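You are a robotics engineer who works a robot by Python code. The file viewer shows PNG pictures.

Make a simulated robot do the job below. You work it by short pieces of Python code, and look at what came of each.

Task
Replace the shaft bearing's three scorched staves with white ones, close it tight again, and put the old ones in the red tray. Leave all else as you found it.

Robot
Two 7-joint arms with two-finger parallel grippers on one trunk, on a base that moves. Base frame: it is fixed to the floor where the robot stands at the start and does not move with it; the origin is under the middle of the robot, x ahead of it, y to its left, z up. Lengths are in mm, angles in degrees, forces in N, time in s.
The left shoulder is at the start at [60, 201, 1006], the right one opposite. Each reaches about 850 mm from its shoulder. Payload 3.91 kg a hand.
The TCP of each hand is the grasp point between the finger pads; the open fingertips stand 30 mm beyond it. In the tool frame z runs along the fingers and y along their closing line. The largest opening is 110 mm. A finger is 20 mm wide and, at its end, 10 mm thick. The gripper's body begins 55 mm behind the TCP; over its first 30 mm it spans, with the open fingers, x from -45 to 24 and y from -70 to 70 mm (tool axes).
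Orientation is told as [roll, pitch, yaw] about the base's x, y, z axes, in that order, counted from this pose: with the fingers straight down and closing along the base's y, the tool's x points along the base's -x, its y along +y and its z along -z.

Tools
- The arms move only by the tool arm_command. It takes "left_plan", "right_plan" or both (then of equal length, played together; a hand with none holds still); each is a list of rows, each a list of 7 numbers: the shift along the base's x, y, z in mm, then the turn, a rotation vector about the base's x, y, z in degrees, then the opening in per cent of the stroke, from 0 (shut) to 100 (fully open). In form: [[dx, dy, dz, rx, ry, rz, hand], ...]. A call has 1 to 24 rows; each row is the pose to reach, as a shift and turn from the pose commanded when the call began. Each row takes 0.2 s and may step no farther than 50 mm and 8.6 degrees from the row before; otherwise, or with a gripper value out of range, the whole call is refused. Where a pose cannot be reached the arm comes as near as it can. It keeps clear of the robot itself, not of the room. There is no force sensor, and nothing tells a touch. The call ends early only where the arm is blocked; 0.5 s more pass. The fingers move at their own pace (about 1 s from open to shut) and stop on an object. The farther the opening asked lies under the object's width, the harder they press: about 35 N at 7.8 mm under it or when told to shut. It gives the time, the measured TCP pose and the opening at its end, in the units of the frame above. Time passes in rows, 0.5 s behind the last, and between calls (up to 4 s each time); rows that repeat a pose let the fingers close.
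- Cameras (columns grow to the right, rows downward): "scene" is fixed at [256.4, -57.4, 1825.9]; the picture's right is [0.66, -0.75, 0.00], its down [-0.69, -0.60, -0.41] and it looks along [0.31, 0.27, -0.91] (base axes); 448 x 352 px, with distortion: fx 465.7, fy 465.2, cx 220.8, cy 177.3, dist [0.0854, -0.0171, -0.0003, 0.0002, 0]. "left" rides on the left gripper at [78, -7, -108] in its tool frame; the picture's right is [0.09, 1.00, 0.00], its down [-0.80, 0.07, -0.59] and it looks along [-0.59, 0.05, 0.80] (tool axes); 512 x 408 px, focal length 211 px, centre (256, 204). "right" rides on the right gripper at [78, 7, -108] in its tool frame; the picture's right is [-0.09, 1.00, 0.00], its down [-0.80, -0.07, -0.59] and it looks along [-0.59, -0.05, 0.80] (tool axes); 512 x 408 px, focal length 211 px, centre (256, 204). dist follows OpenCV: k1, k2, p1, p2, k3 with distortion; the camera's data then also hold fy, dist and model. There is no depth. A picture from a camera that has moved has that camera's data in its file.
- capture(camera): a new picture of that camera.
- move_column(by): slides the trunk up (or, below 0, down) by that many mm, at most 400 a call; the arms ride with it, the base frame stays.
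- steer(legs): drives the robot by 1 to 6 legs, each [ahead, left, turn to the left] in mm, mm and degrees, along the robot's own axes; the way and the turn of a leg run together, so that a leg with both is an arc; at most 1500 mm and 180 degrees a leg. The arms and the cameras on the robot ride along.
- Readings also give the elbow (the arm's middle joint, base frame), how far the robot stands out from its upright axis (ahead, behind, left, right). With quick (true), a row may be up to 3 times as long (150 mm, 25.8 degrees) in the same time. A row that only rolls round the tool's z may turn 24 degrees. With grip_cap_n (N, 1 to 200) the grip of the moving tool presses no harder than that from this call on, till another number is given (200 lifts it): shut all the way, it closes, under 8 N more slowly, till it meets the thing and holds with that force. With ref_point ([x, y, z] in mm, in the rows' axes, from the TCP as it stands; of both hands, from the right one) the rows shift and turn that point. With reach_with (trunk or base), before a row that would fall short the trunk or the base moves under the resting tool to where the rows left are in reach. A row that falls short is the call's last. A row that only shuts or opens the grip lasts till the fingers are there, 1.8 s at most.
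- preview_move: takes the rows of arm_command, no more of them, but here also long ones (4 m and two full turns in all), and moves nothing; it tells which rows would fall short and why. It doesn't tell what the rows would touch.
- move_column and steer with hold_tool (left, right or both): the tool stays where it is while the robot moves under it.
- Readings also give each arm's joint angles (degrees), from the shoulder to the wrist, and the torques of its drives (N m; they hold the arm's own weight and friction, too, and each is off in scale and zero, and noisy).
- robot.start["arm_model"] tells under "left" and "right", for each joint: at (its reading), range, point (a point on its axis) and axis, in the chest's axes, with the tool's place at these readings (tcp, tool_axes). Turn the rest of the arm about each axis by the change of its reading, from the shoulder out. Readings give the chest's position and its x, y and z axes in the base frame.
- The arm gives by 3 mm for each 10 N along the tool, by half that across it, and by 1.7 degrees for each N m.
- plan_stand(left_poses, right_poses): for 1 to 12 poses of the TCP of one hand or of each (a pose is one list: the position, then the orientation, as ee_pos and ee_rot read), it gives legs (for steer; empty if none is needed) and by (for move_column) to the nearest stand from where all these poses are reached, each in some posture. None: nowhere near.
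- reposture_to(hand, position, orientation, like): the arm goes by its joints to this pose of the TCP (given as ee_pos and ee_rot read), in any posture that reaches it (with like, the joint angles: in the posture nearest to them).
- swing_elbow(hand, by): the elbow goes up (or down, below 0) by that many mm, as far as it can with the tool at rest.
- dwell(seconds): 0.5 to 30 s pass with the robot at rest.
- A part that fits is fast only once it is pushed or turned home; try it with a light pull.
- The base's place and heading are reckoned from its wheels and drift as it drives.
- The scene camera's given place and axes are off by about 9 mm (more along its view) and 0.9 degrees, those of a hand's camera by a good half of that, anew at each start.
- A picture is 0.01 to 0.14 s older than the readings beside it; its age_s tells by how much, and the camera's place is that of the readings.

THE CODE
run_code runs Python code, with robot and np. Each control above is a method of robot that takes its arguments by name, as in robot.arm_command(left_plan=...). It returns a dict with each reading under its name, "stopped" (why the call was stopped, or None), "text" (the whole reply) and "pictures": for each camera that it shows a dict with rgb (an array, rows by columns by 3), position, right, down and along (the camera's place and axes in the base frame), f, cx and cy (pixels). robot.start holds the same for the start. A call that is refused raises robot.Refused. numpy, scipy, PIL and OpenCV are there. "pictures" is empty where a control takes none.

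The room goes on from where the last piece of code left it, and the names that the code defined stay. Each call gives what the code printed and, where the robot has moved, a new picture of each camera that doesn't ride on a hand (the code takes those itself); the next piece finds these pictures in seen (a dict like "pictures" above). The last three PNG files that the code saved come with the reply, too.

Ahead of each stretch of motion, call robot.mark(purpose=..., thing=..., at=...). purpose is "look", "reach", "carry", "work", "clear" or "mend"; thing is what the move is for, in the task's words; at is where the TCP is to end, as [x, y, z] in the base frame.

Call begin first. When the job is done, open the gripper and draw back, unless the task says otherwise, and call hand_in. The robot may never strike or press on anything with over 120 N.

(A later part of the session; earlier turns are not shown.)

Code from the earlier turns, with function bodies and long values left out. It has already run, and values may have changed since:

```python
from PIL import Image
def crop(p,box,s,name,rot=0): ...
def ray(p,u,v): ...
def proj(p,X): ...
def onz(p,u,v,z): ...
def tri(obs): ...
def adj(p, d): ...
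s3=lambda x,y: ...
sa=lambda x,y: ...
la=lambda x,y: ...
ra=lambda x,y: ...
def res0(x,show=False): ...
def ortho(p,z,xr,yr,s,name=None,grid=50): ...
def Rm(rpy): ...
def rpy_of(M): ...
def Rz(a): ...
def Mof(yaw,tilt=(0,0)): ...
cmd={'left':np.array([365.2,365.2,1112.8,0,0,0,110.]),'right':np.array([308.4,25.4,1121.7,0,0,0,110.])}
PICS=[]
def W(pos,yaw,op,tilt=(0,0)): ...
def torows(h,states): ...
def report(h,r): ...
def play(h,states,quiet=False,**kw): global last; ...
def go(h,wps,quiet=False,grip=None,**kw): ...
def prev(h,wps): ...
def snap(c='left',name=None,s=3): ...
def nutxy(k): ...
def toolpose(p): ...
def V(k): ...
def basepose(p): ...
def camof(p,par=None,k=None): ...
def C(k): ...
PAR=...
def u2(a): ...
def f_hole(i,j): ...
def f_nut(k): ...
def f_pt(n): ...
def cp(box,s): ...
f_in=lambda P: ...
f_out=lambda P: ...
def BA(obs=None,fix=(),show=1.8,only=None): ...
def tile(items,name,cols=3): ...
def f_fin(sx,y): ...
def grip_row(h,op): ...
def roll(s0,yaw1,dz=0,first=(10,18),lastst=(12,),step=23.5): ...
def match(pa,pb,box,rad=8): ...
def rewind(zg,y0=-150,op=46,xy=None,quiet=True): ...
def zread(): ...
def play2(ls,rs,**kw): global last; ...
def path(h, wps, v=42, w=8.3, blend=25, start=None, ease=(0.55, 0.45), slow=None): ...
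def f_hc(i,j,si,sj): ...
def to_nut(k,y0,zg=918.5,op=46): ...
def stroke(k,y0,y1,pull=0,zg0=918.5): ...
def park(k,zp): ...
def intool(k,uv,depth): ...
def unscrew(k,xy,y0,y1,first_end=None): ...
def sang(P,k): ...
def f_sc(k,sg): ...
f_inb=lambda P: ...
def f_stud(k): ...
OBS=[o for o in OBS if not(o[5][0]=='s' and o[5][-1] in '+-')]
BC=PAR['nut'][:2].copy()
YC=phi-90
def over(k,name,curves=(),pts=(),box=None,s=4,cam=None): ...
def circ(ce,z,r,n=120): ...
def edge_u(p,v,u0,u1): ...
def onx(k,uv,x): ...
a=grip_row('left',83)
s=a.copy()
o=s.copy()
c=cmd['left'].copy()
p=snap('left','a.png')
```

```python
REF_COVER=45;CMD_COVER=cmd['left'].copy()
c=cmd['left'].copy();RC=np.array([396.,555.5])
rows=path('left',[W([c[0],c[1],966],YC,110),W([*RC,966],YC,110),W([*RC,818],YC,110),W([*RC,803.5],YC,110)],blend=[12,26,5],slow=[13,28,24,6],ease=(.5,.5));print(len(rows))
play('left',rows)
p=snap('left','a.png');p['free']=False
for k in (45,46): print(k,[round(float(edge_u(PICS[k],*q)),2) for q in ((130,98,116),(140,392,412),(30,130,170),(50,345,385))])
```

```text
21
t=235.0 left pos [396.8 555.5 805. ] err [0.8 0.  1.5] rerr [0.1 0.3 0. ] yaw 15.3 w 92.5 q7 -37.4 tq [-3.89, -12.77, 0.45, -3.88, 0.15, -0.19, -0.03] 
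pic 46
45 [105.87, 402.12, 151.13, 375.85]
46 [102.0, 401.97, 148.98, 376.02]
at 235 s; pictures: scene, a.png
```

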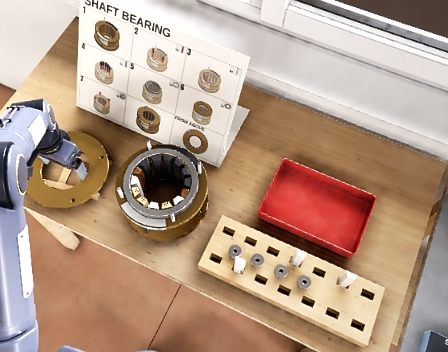

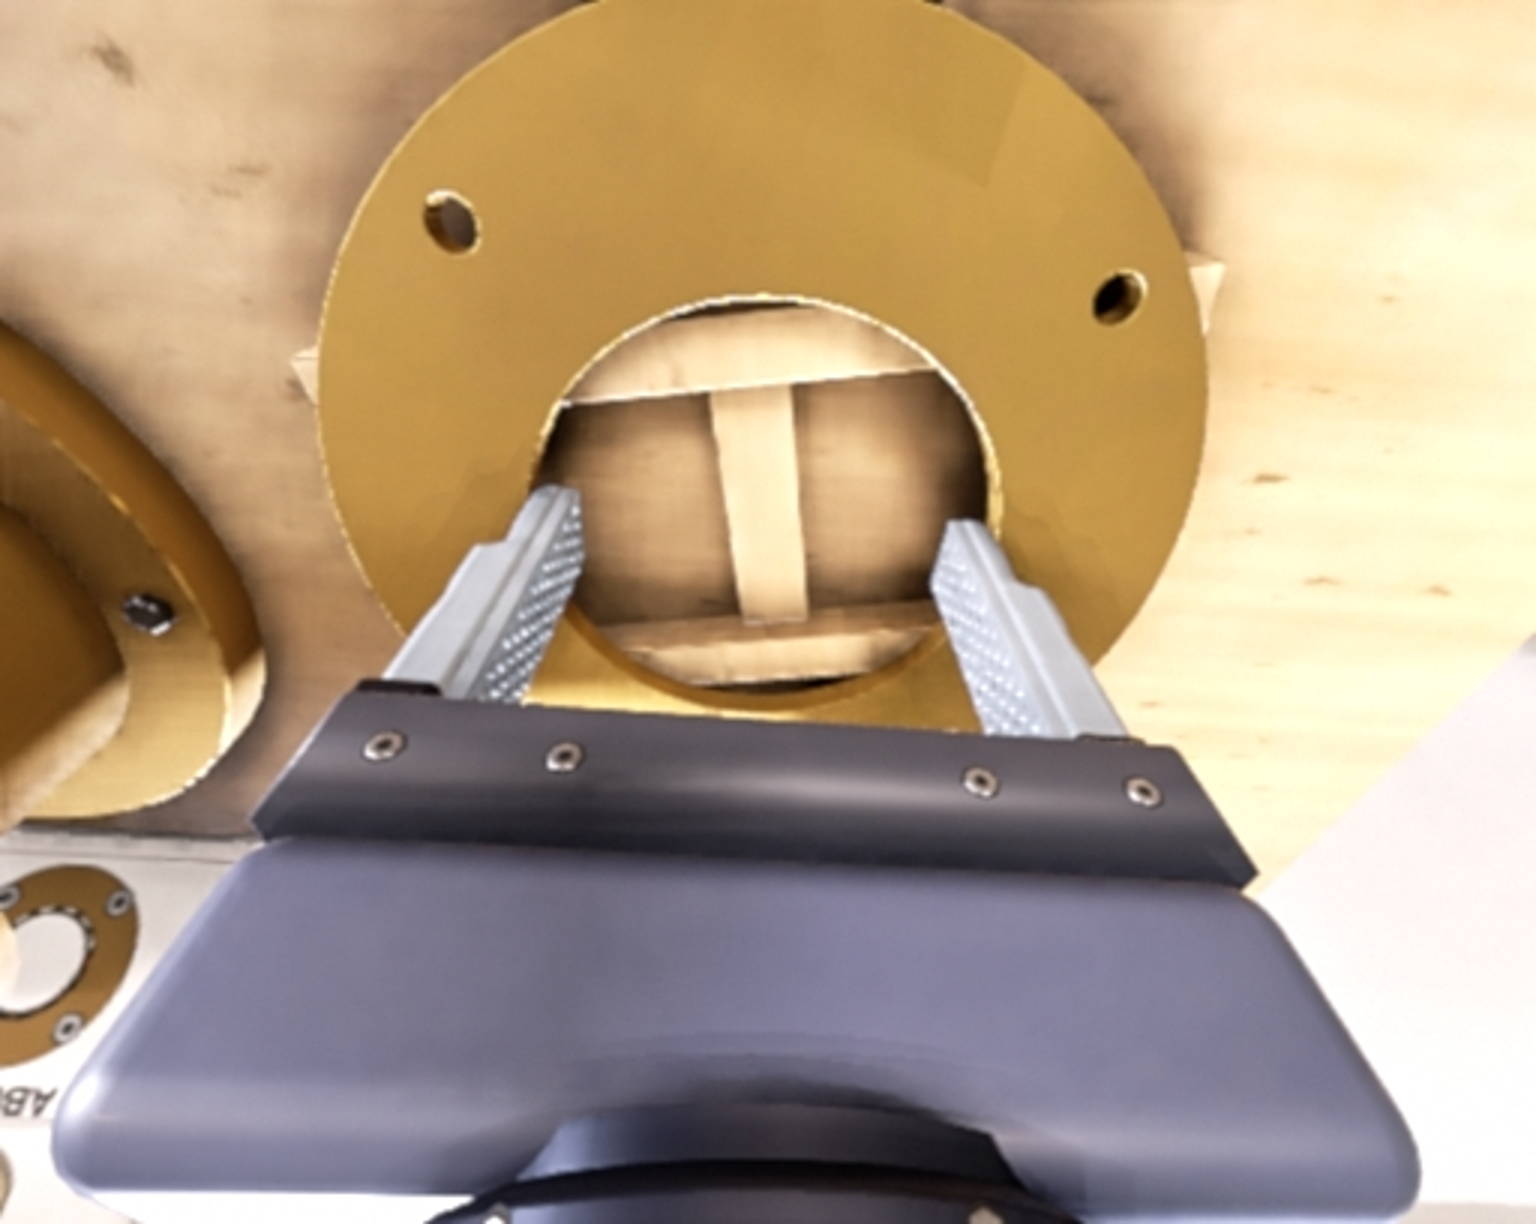

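```python
REF_REST=46;CMD_REST=cmd['left'].copy()
s=snap('scene');KS=len(PICS)-1
crop(s,(105,130,220,250),11,'a.png')
over(KS,'b.png',[(circ(BC,877,67),(255,0,0)),(circ(BC,877,80),(0,255,0)),(circ(BC,877,54.4),(255,0,255))]+[(circ(f_nut(i)(PAR),903.3,4,12),(0,0,255)) for i in range(4)],box=(105,130,220,250),s=11);
```

```text
pic 47
at 237 s; pictures: a.png, b.png
```

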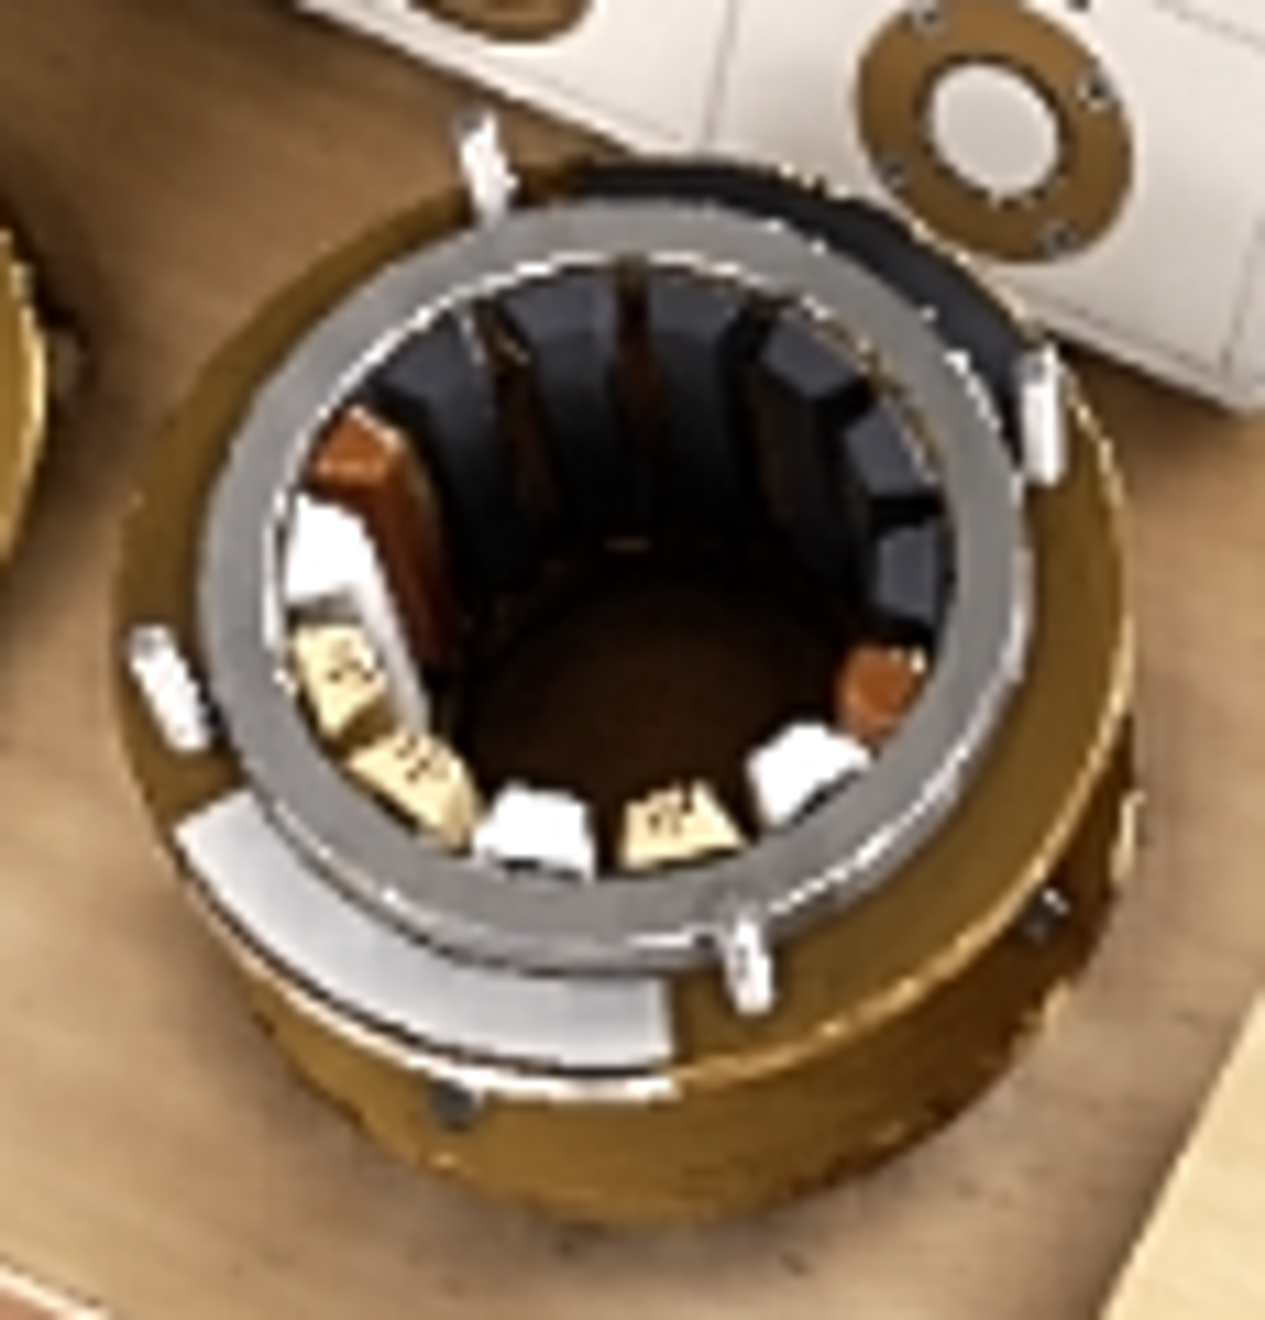

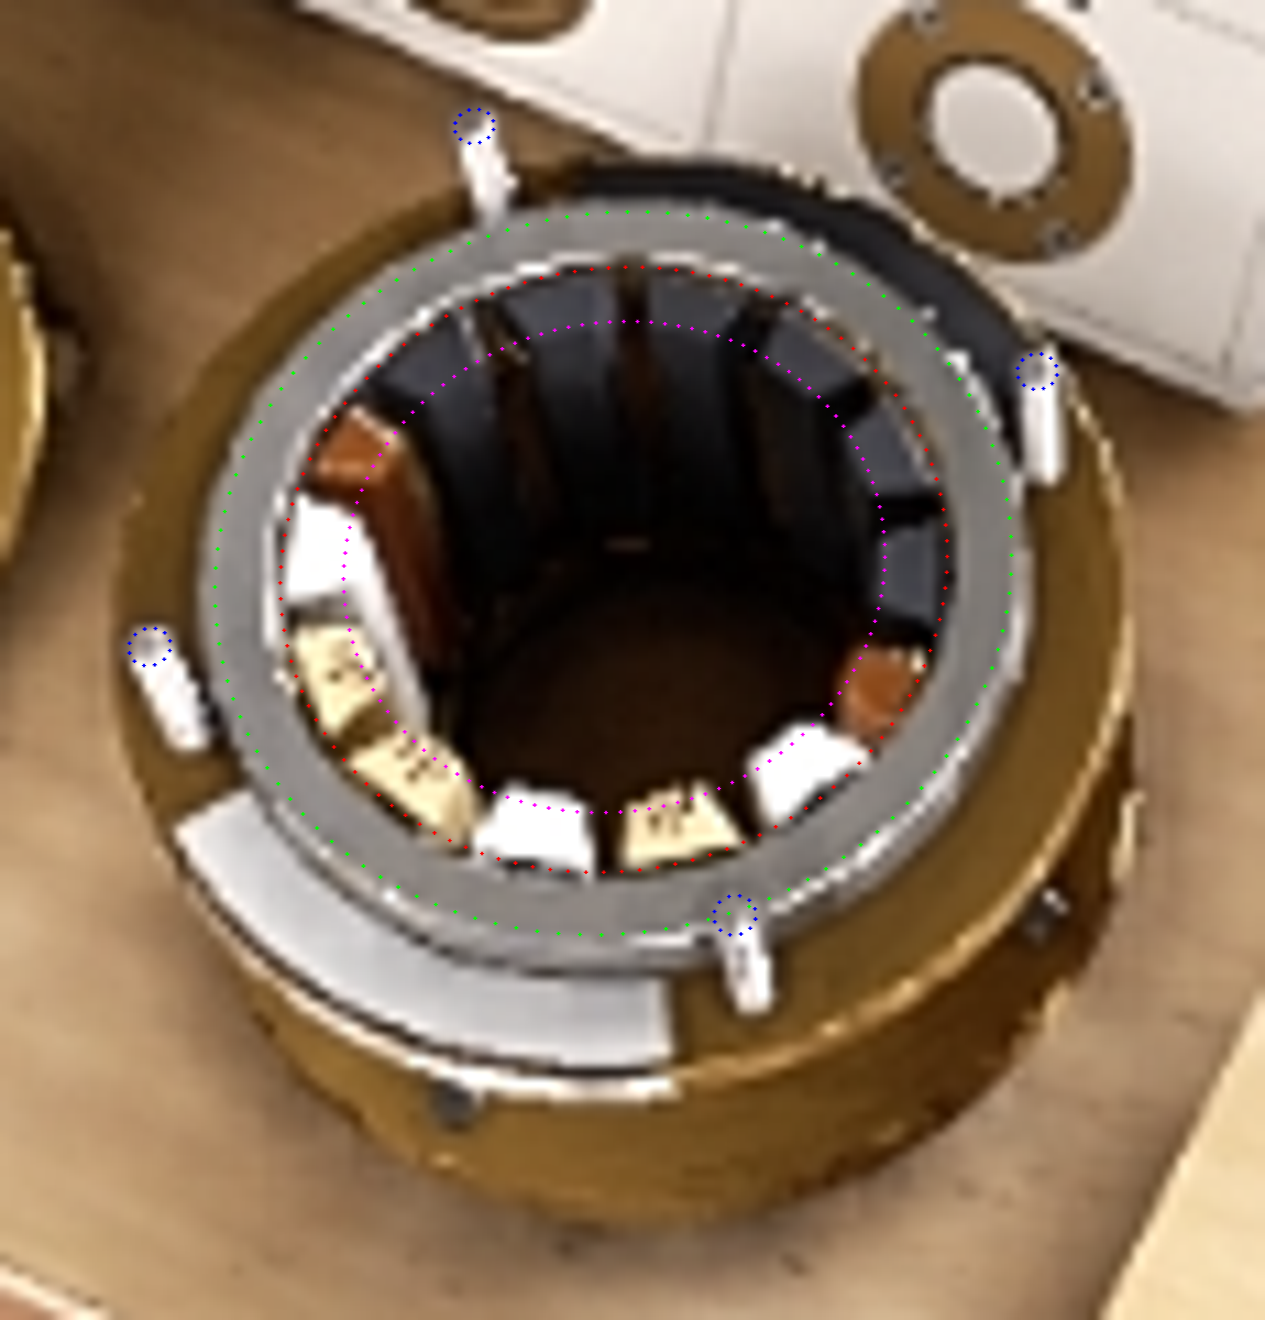

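```python
crop(PICS[45],(185,170,325,245),11,'a.png')
crop(PICS[0]['rgb'],(0,0,1,1),1,'c.png')
im=Image.fromarray(PICS[KS]['rgb']).crop((138,70,190,110));im.resize((52*20,40*20),Image.LANCZOS).save('b.png')
tile([(PICS[k],(0,0,512,408),1) for k in (8,10,23,25,30,31)],'c.png',3)
```

```text
at 237 s; pictures: a.png, b.png, c.png
```

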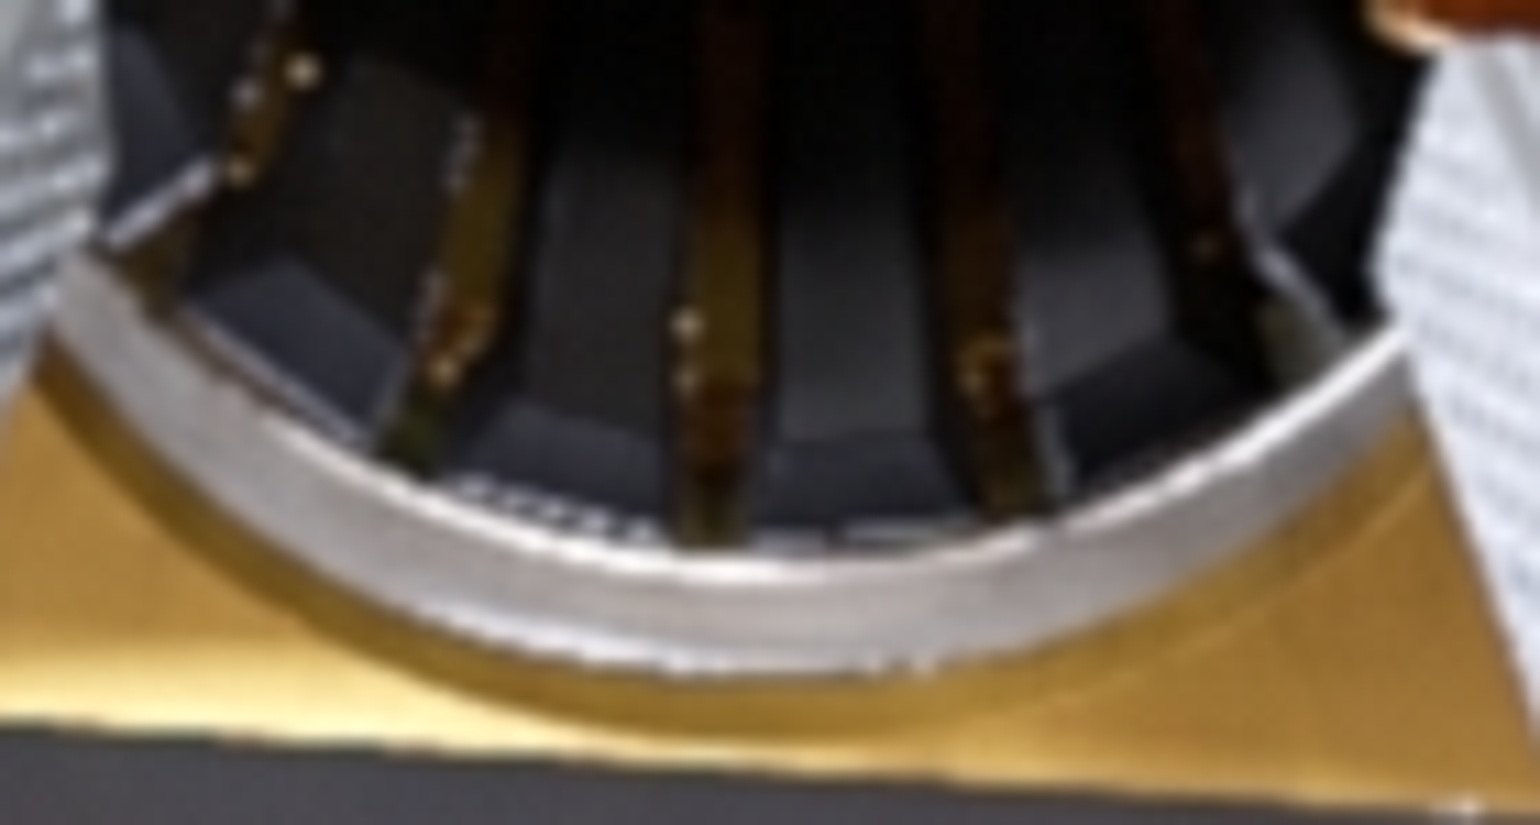

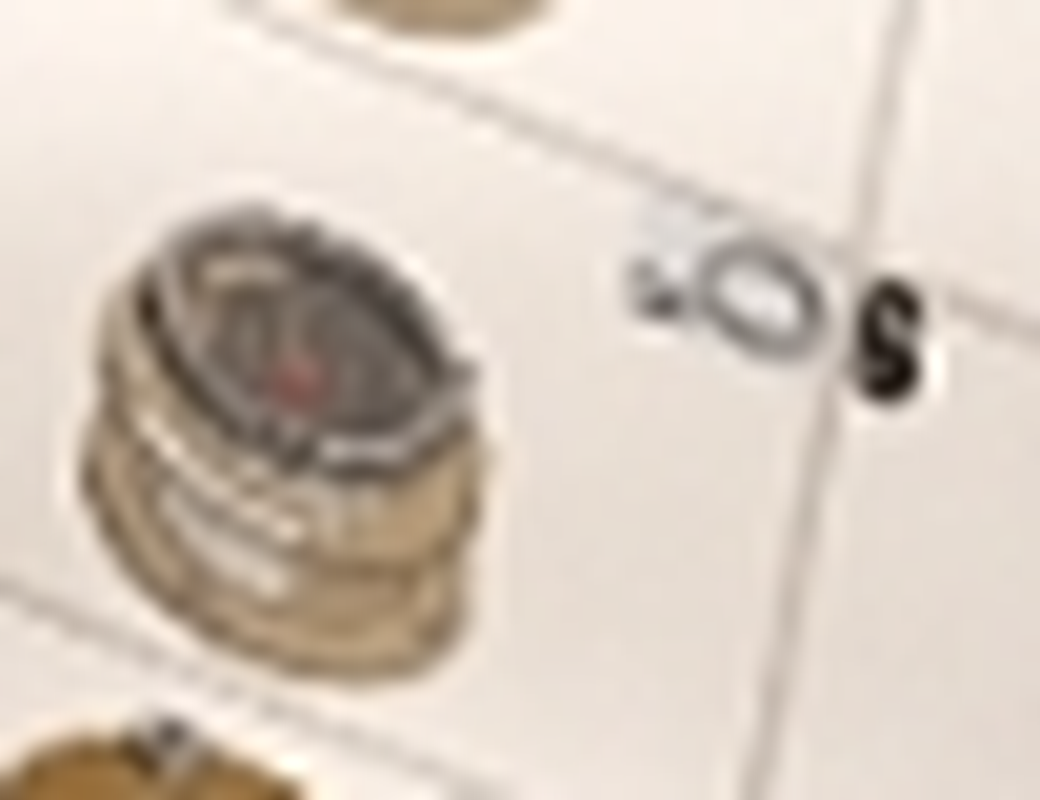

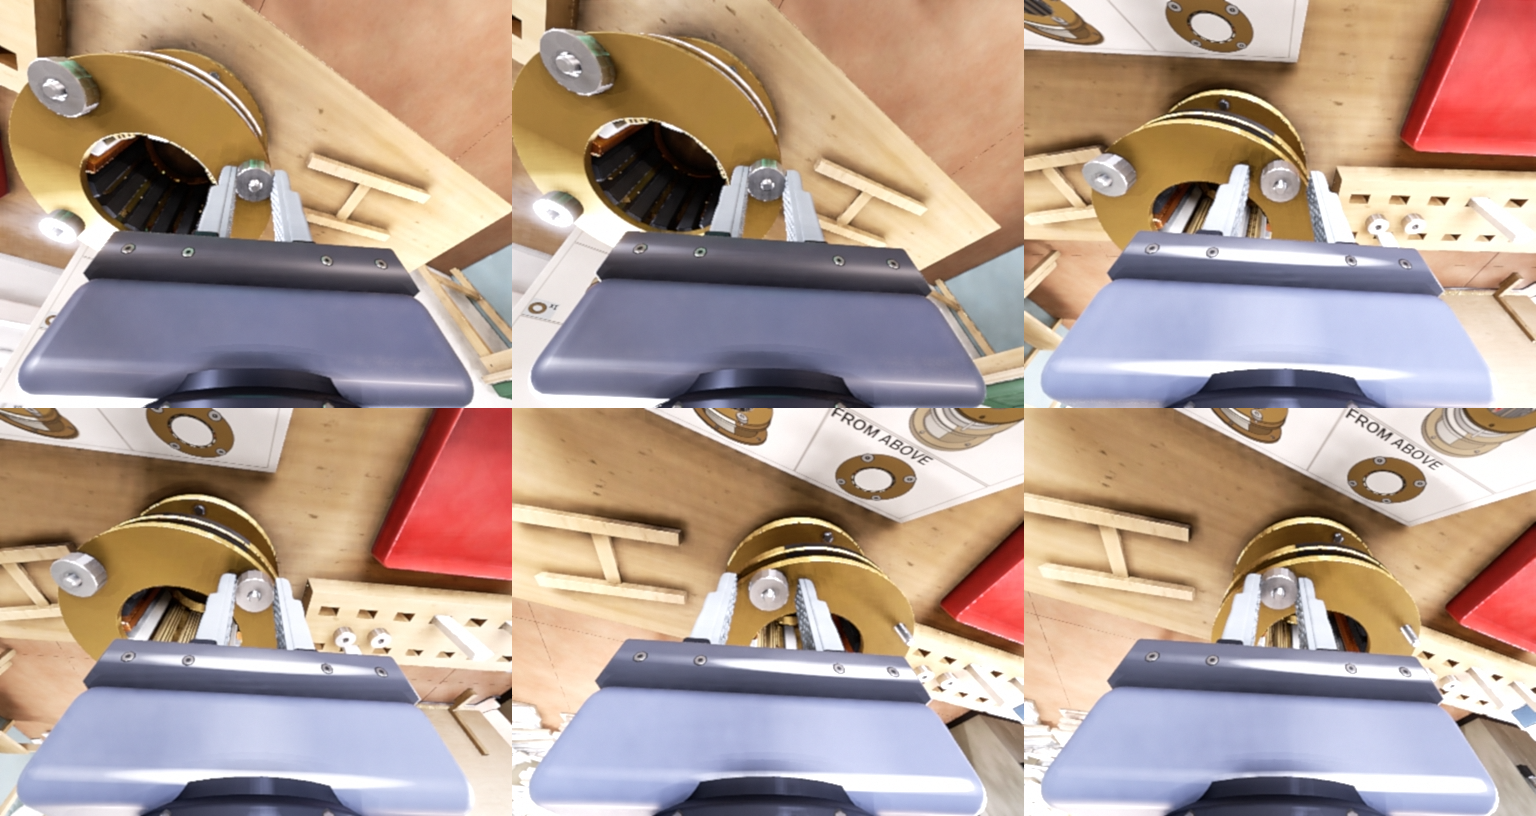

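```python
robot.mark(purpose='clear',thing='cover of the shaft bearing',at=[*map(float,cmd['left'][:3])])
o=grip_row('left',80);o[2]=cmd['left'][2]
play('left',[o])
robot.mark(purpose='reach',thing='steel ring of the shaft bearing',at=[490.,350.,950.])
go('left',[W([*RC,880],YC,80),W([440,470,965],YC,60),W([492,343,955],YC,60)],blend=[35,50],slow=[30,45,40])
p=snap('left','a.png');KR=len(PICS)-1
crop(p,(100,30,340,240),6.4,'b.png')
```

```text
t=239.0 left pos [396.5 555.4 802.7] err [ 0.5 -0.1 -0.8] rerr [ 0.   0.3 -0.1] yaw 15.3 w 79.6 q7 -37.5 tq [-4.59, -15.57, -0.35, -4.19, -0.05, 0.09, -0.03] 
t=241.5 left pos [493.6 341.5 955.2] err [ 1.6 -1.5  0.2] rerr [0.1 0.2 0. ] yaw 15.3 w 59.2 q7 -1.3 tq [-5.09, -10.8, 1.0, -5.63, 0.1, 0.12, -0.01] 
pic 48
at 241 s; pictures: scene, a.png, b.png
```

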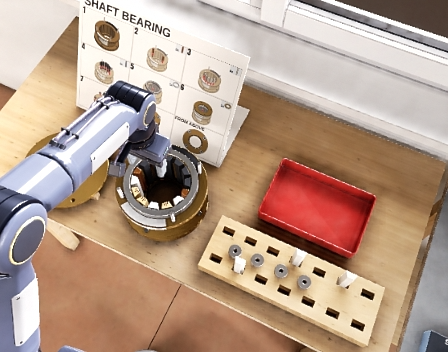

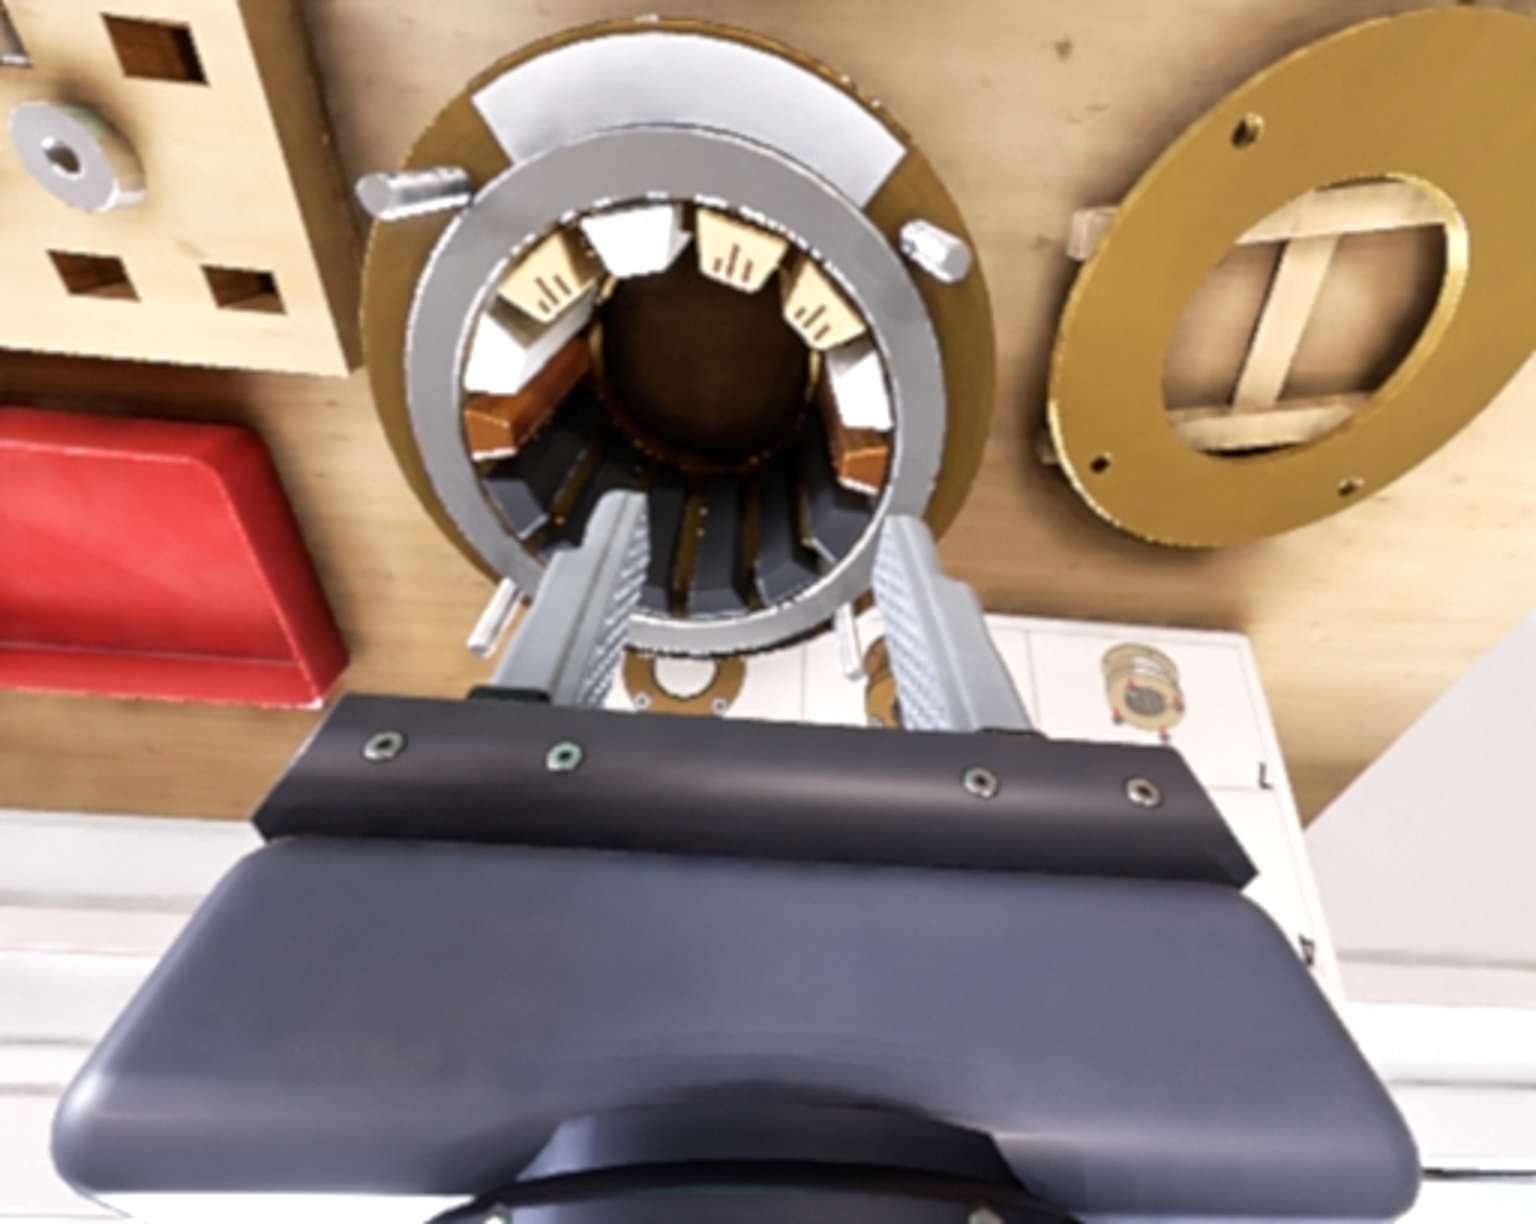

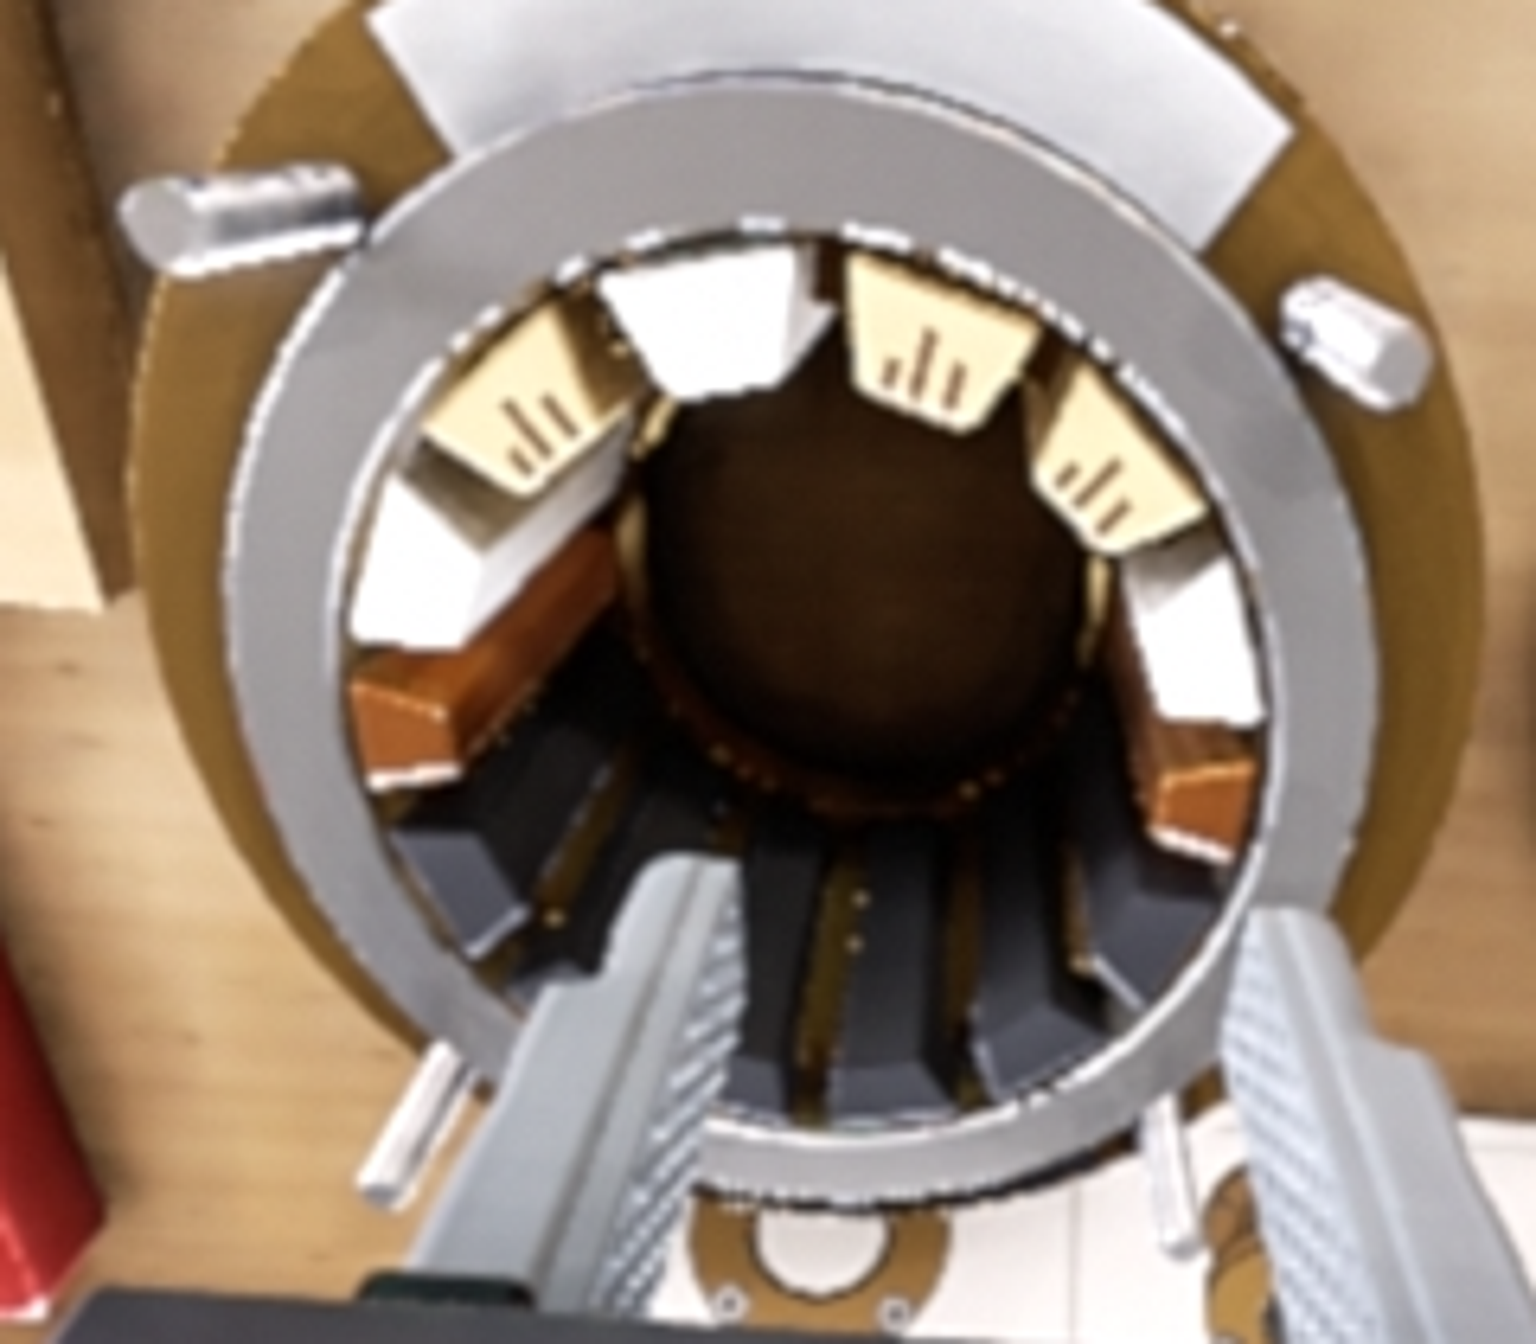

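```python
c48=cp((100,30),6.4)
for i,q in [(0,(1392,372)),(1,(160,222)),(2,(382,1188)),(3,(1181,1243))]: OBS.append(('p',48,f_stud(i),c48(*q),.6,'stud%d'%i))
c41=cp((90,40),4.5)
for i,q in [(0,(1345,310)),(1,(196,187))]: OBS.append(('p',41,f_stud(i),c41(*q),.6,'stud%d'%i))
OBS.append(('p',48,f_pt('knot'),(1064/3,47/3),.7,'knot'));OBS.append(('p',41,f_pt('knot'),(1205/3,46/3),.7,'knot'))
# middle marks on the scorched heads (inner end, outer end) in several views
MK={1:{48:[(1080,498),(1112,458)]},2:{48:[(917,398),(932,328)]},4:{48:[(543,455),(512,400)]}}
BA(show=2.5)
im=ortho(C(48),877,(410,590),(227,407),8,'a.png',grid=20)
tile([(PICS[4],(260,115,340,155),9),(PICS[4],(360,70,415,125),9),(PICS[17],(105,105,185,160),9),(PICS[17],(205,120,245,160),9)],'b.png',2)
```

```text
res 2 out [272.9 199.3] [1.55]
  res 1 out [282.5 110. ] [1.56]
  res 4 in [251.7 128.3] [3.01]
  res 17 out [ 60. 155.] [2.69]
  res 48 stud0 [317.5  88.1] [-0.05, -1.5]
dS [1.78, -3.55, 3.21, 0.33, 0.61, 0.2] +- [3.72, 4.36, 2.29, 0.24, 0.2, 0.11]
dL [0.72, -1.29, -7.67, -0.51, 0.19, -0.23] +- [0.25, 0.45, 0.69, 0.09, 0.07, 0.08]
dR [-3.16, 2.78, -5.34, 0.0, -0.04, -0.15] +- [1.76, 1.83, 1.27, 0.19, 0.18, 0.13]
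rack [463.03, 123.08, 797.15, 15.59, 69.72, 54.86] +- [0.44, 0.39, 0.99, 0.11, 0.28, 0.16]
nut [499.01, 316.69, 898.3, 150.25, 90.78] +- [0.2, 0.18, 0.76, 0.11, 0.21]
knot [350.45, 407.12, 757.52] +- [0.43, 0.39, 1.22]
bolt [410.95, 292.37, 780.25] +- [0.62, 0.87, 1.46]
cov [885.21, 104.07, 58.68] +- [0.8, 0.3, 0.18]
r1 [406.64, 449.09, 774.6] +- [0.56, 0.53, 2.15]
r2 [303.99, 622.49, 771.5] +- [0.97, 1.37, 2.07]
r3 [472.46, 482.0, 770.78] +- [0.57, 0.81, 2.9]
r4 [391.81, 442.43, 772.51] +- [0.62, 0.55, 2.22]
fin [9.54, 30.19, 0.66] +- [0.22, 0.52, 0.21]
hs [15.19, 26.14] +- [0.21, 0.23]
stv [231590.14, 232476.72, 81068.33] +- [0.0, 0.0, 0.0]
cth [9.3] +- [0.41]
stud [903.75] +- [0.78]
rms 0.7074168720442702
at 241 s; pictures: a.png, b.png
```

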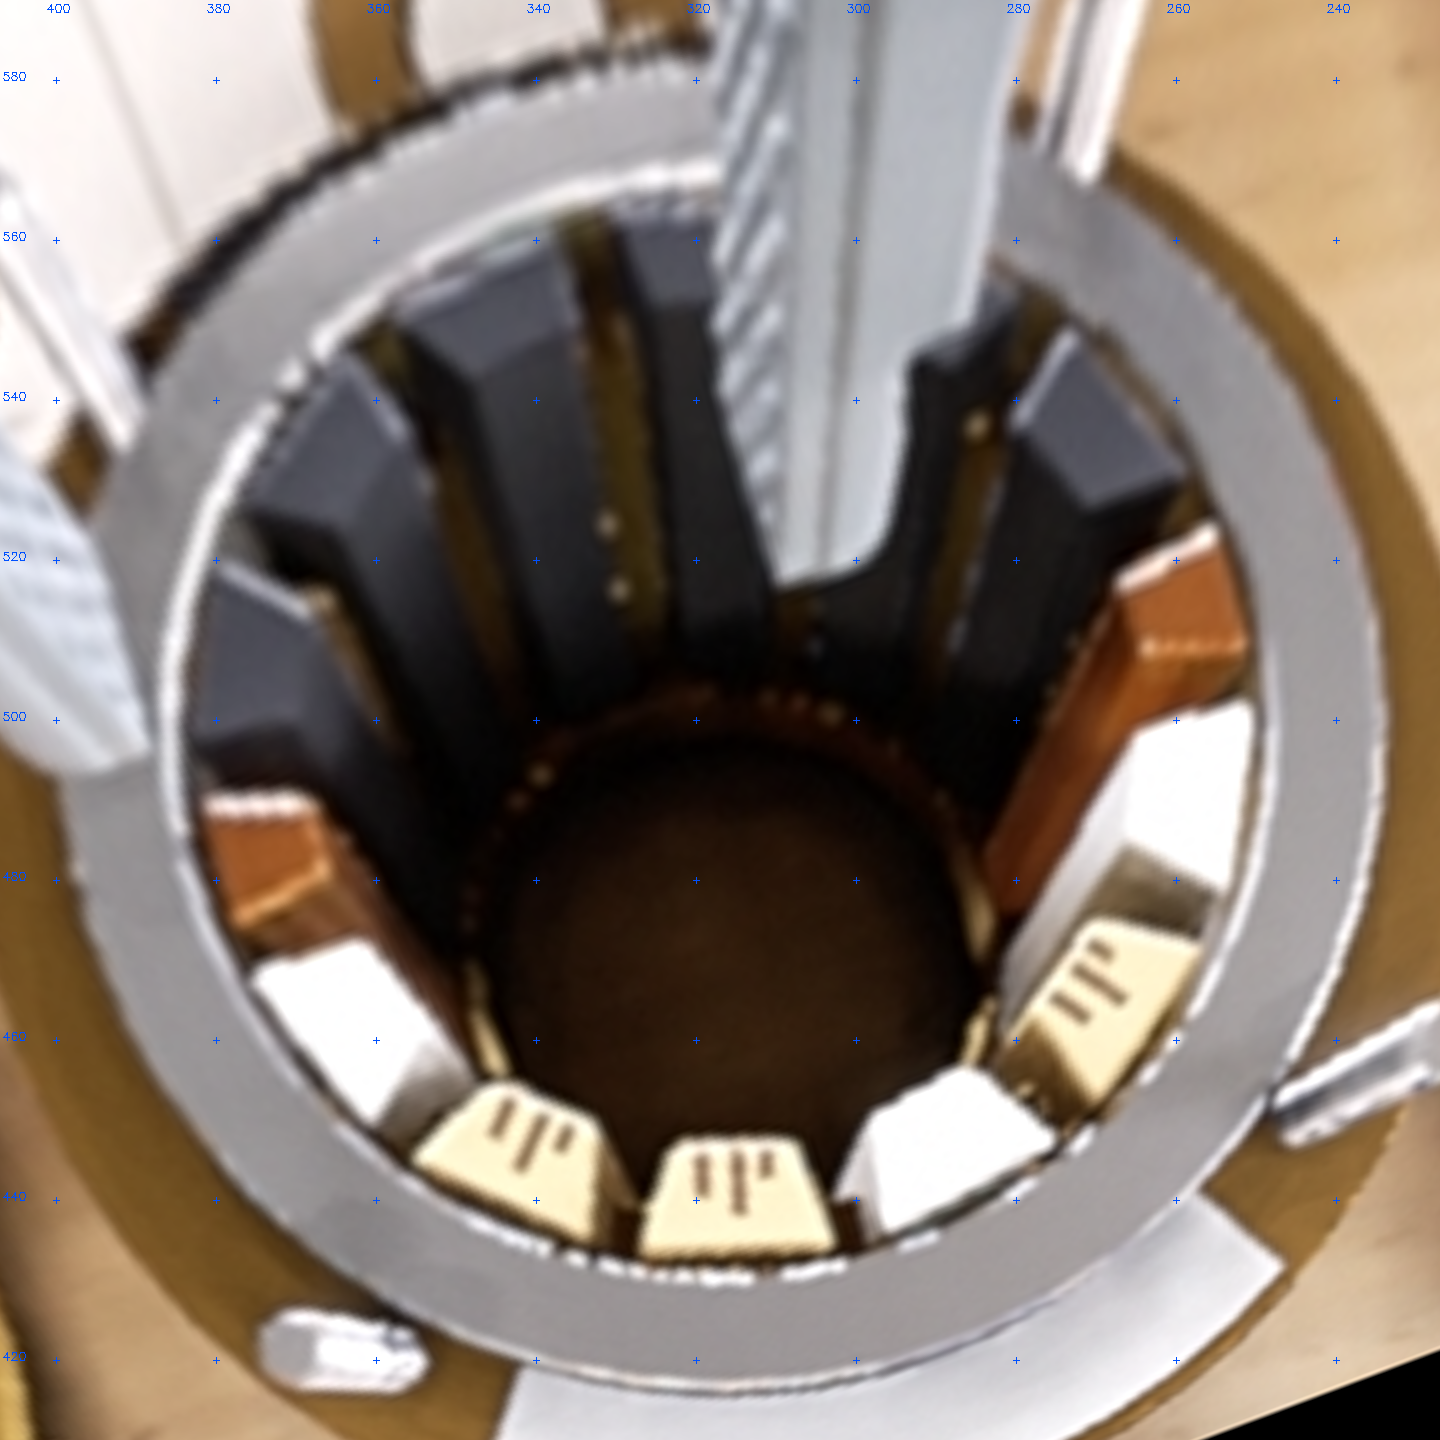

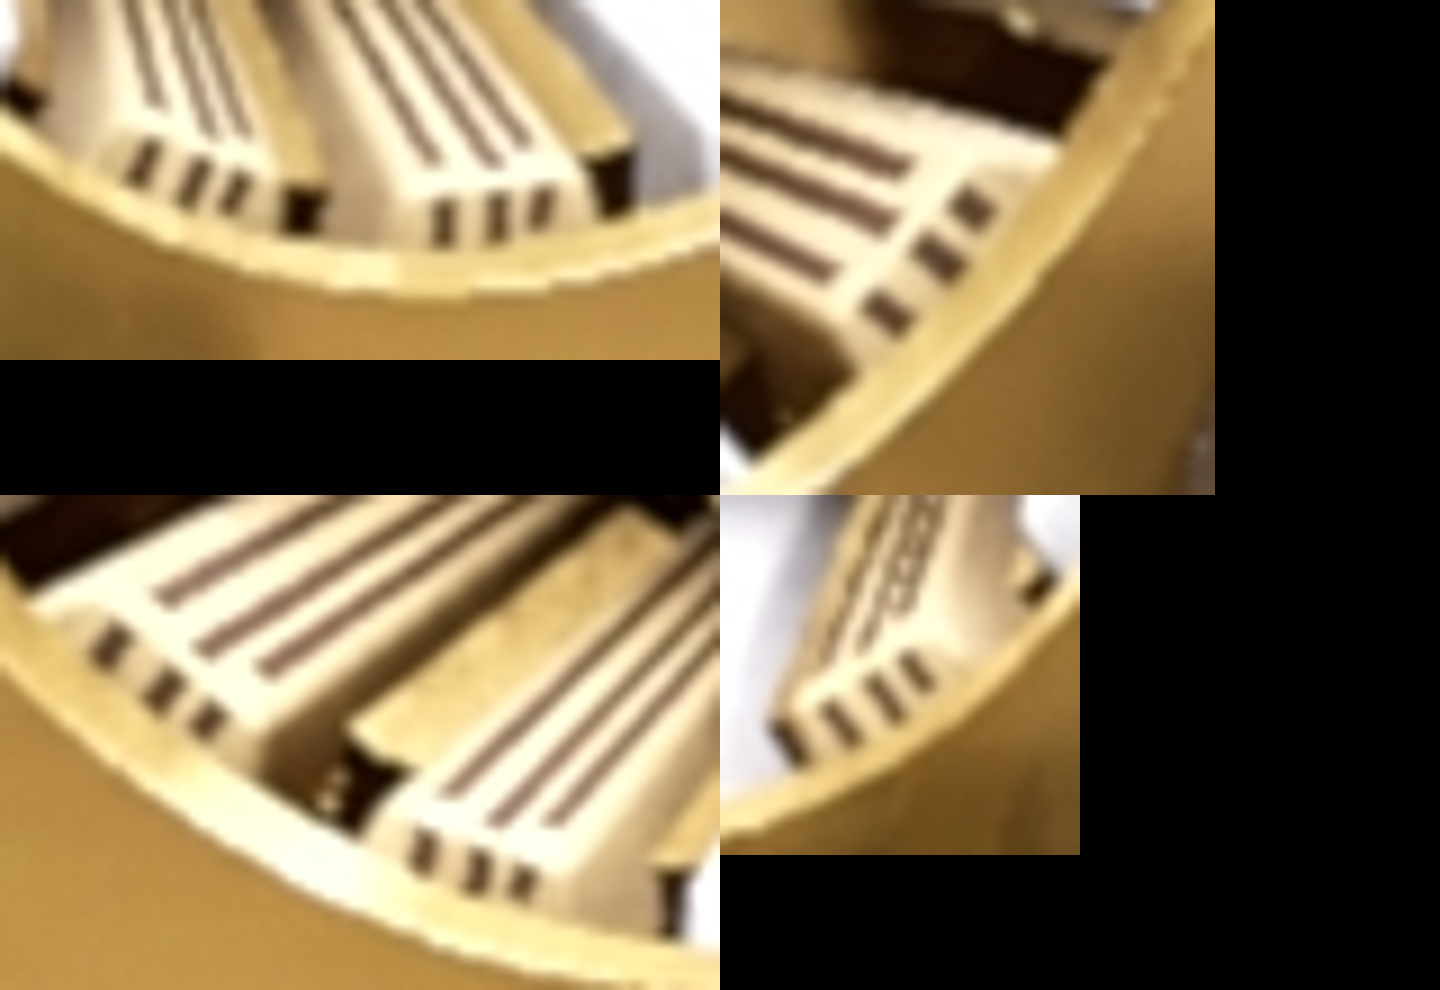

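```python
PAR.pop('stv',None)
a4=cp((260,115),9);b4=cp((360,70),9);a17=cp((105,105),9)
for o in ([(C(4),*a4(203,160)),(C(17),*a17(178,183)),(C(48),*c48(1080,498))],[(C(4),*a4(497,197)),(C(17),*a17(478,355)),(C(48),*c48(917,398))],[(C(4),*b4(203,243)),(C(48),*c48(543,455))]):
    X,e=tri(o);d=X[:2]-PAR['nut'][:2];print(X,e,np.hypot(*d),np.degrees(np.arctan2(d[1],d[0]))%360)
BC=PAR['nut'][:2].copy();BA_=PAR['nut'][3]
TH={k:BA_+45+(k-2.5)*26.7 for k in range(6)};print(TH)
def tip_pose(th,yaw,r,z,beta,w,t=0):
    # pose that puts the inner finger's tip edge at radius r, height z, leaning by beta over the bore
    er=u2(th);tilt=beta*np.array([er[1],-er[0]]);M=Mof(yaw,tilt)
    sg=np.sign(Mof(yaw)[:,1]@er)
    Pt=np.r_[BC,z]+r*er+t*u2(th+90)
    return W(Pt-M@np.array([0,-sg*w/2,30]),yaw,w,tilt)
th=TH[2];yw=th-90
wp=[tip_pose(th,yw-15,40,925,22,21),tip_pose(th,yw,46,886,28,21)]
print(wp);prev('left',wp+[tip_pose(th,yw,56,868,28,21),tip_pose(th,yw,56,885,0,21)])
```

```text
[449.5 338.9 876.7] [array([0. , 0.5]), array([-0.4, -0.7]), array([-0.3, -0.2])] 54.23005468125999 155.8419568227037
[445.5 314.8 877.9] [array([ 0.1, -0.2]), array([-0.7, -0.4]), array([-0.4, -0.5])] 53.517137061367265 182.06478125820936
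[469.1 272.2 877.6] [array([ 0.2, -0.1]), array([ 0.1, -0. ])] 53.61227335774618 236.05325796887047
{0: np.float64(128.49878122472913), 1: np.float64(155.19878122472915), 2: np.float64(181.89878122472913), 3: np.float64(208.59878122472912), 4: np.float64(235.2987812247291), 5: np.float64(261.9987812247291)}
[array([460.8, 318.1, 956.6,  76.9,  -0.7,  22. ,  21. ]), array([457.8, 315.3, 917.4,  91.9,  -0.9,  28. ,  21. ])]
every row is in reach
at 241 s; pictures: scene
```

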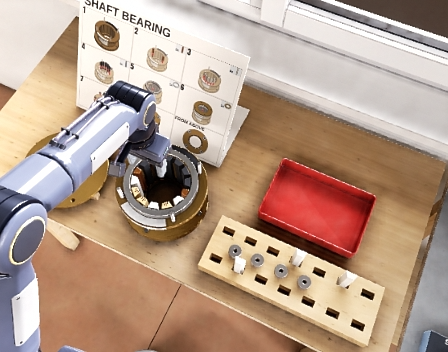

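```python
robot.mark(purpose='reach',thing='middle scorched stave',at=[*map(float,tip_pose(th,yw,52,868.5,28,21)[:3])])
go('left',[tip_pose(th,yw-12,36,915,24,21),tip_pose(th,yw,46,882,28,21)],blend=15,slow=[40,14])
p=snap('left','a.png');k=len(PICS)-1
def head(th,z=877.4,dr=0):
    er,et=u2(th),u2(th+90);q=[np.r_[BC,z]+(r+dr)*er+t*et for r,t in ((51.6,-7),(51.6,7),(65.4,12),(65.4,-12),(51.6,-7))]
    return np.concatenate([np.linspace(a,b,8) for a,b in zip(q[:-1],q[1:])])
over(k,'b.png',[(head(TH[i]),(255,0,0)) for i in range(6)]+[(circ(BC,877.4,83),(0,255,0))],box=(190,100,330,230),s=10);print(C(k)['t'])
```

```text
t=244.2 left pos [457.  315.1 913.4] err [-0.8 -0.2 -0. ] rerr [-0.   0.4  0.1] yaw 91.9 w 20.4 q7 67.2 tq [-6.18, -14.12, -1.51, -4.29, -0.2, 0.42, -0.04] 
pic 49
[457.3 315.1 913.7]
at 244 s; pictures: scene, a.png, b.png
```

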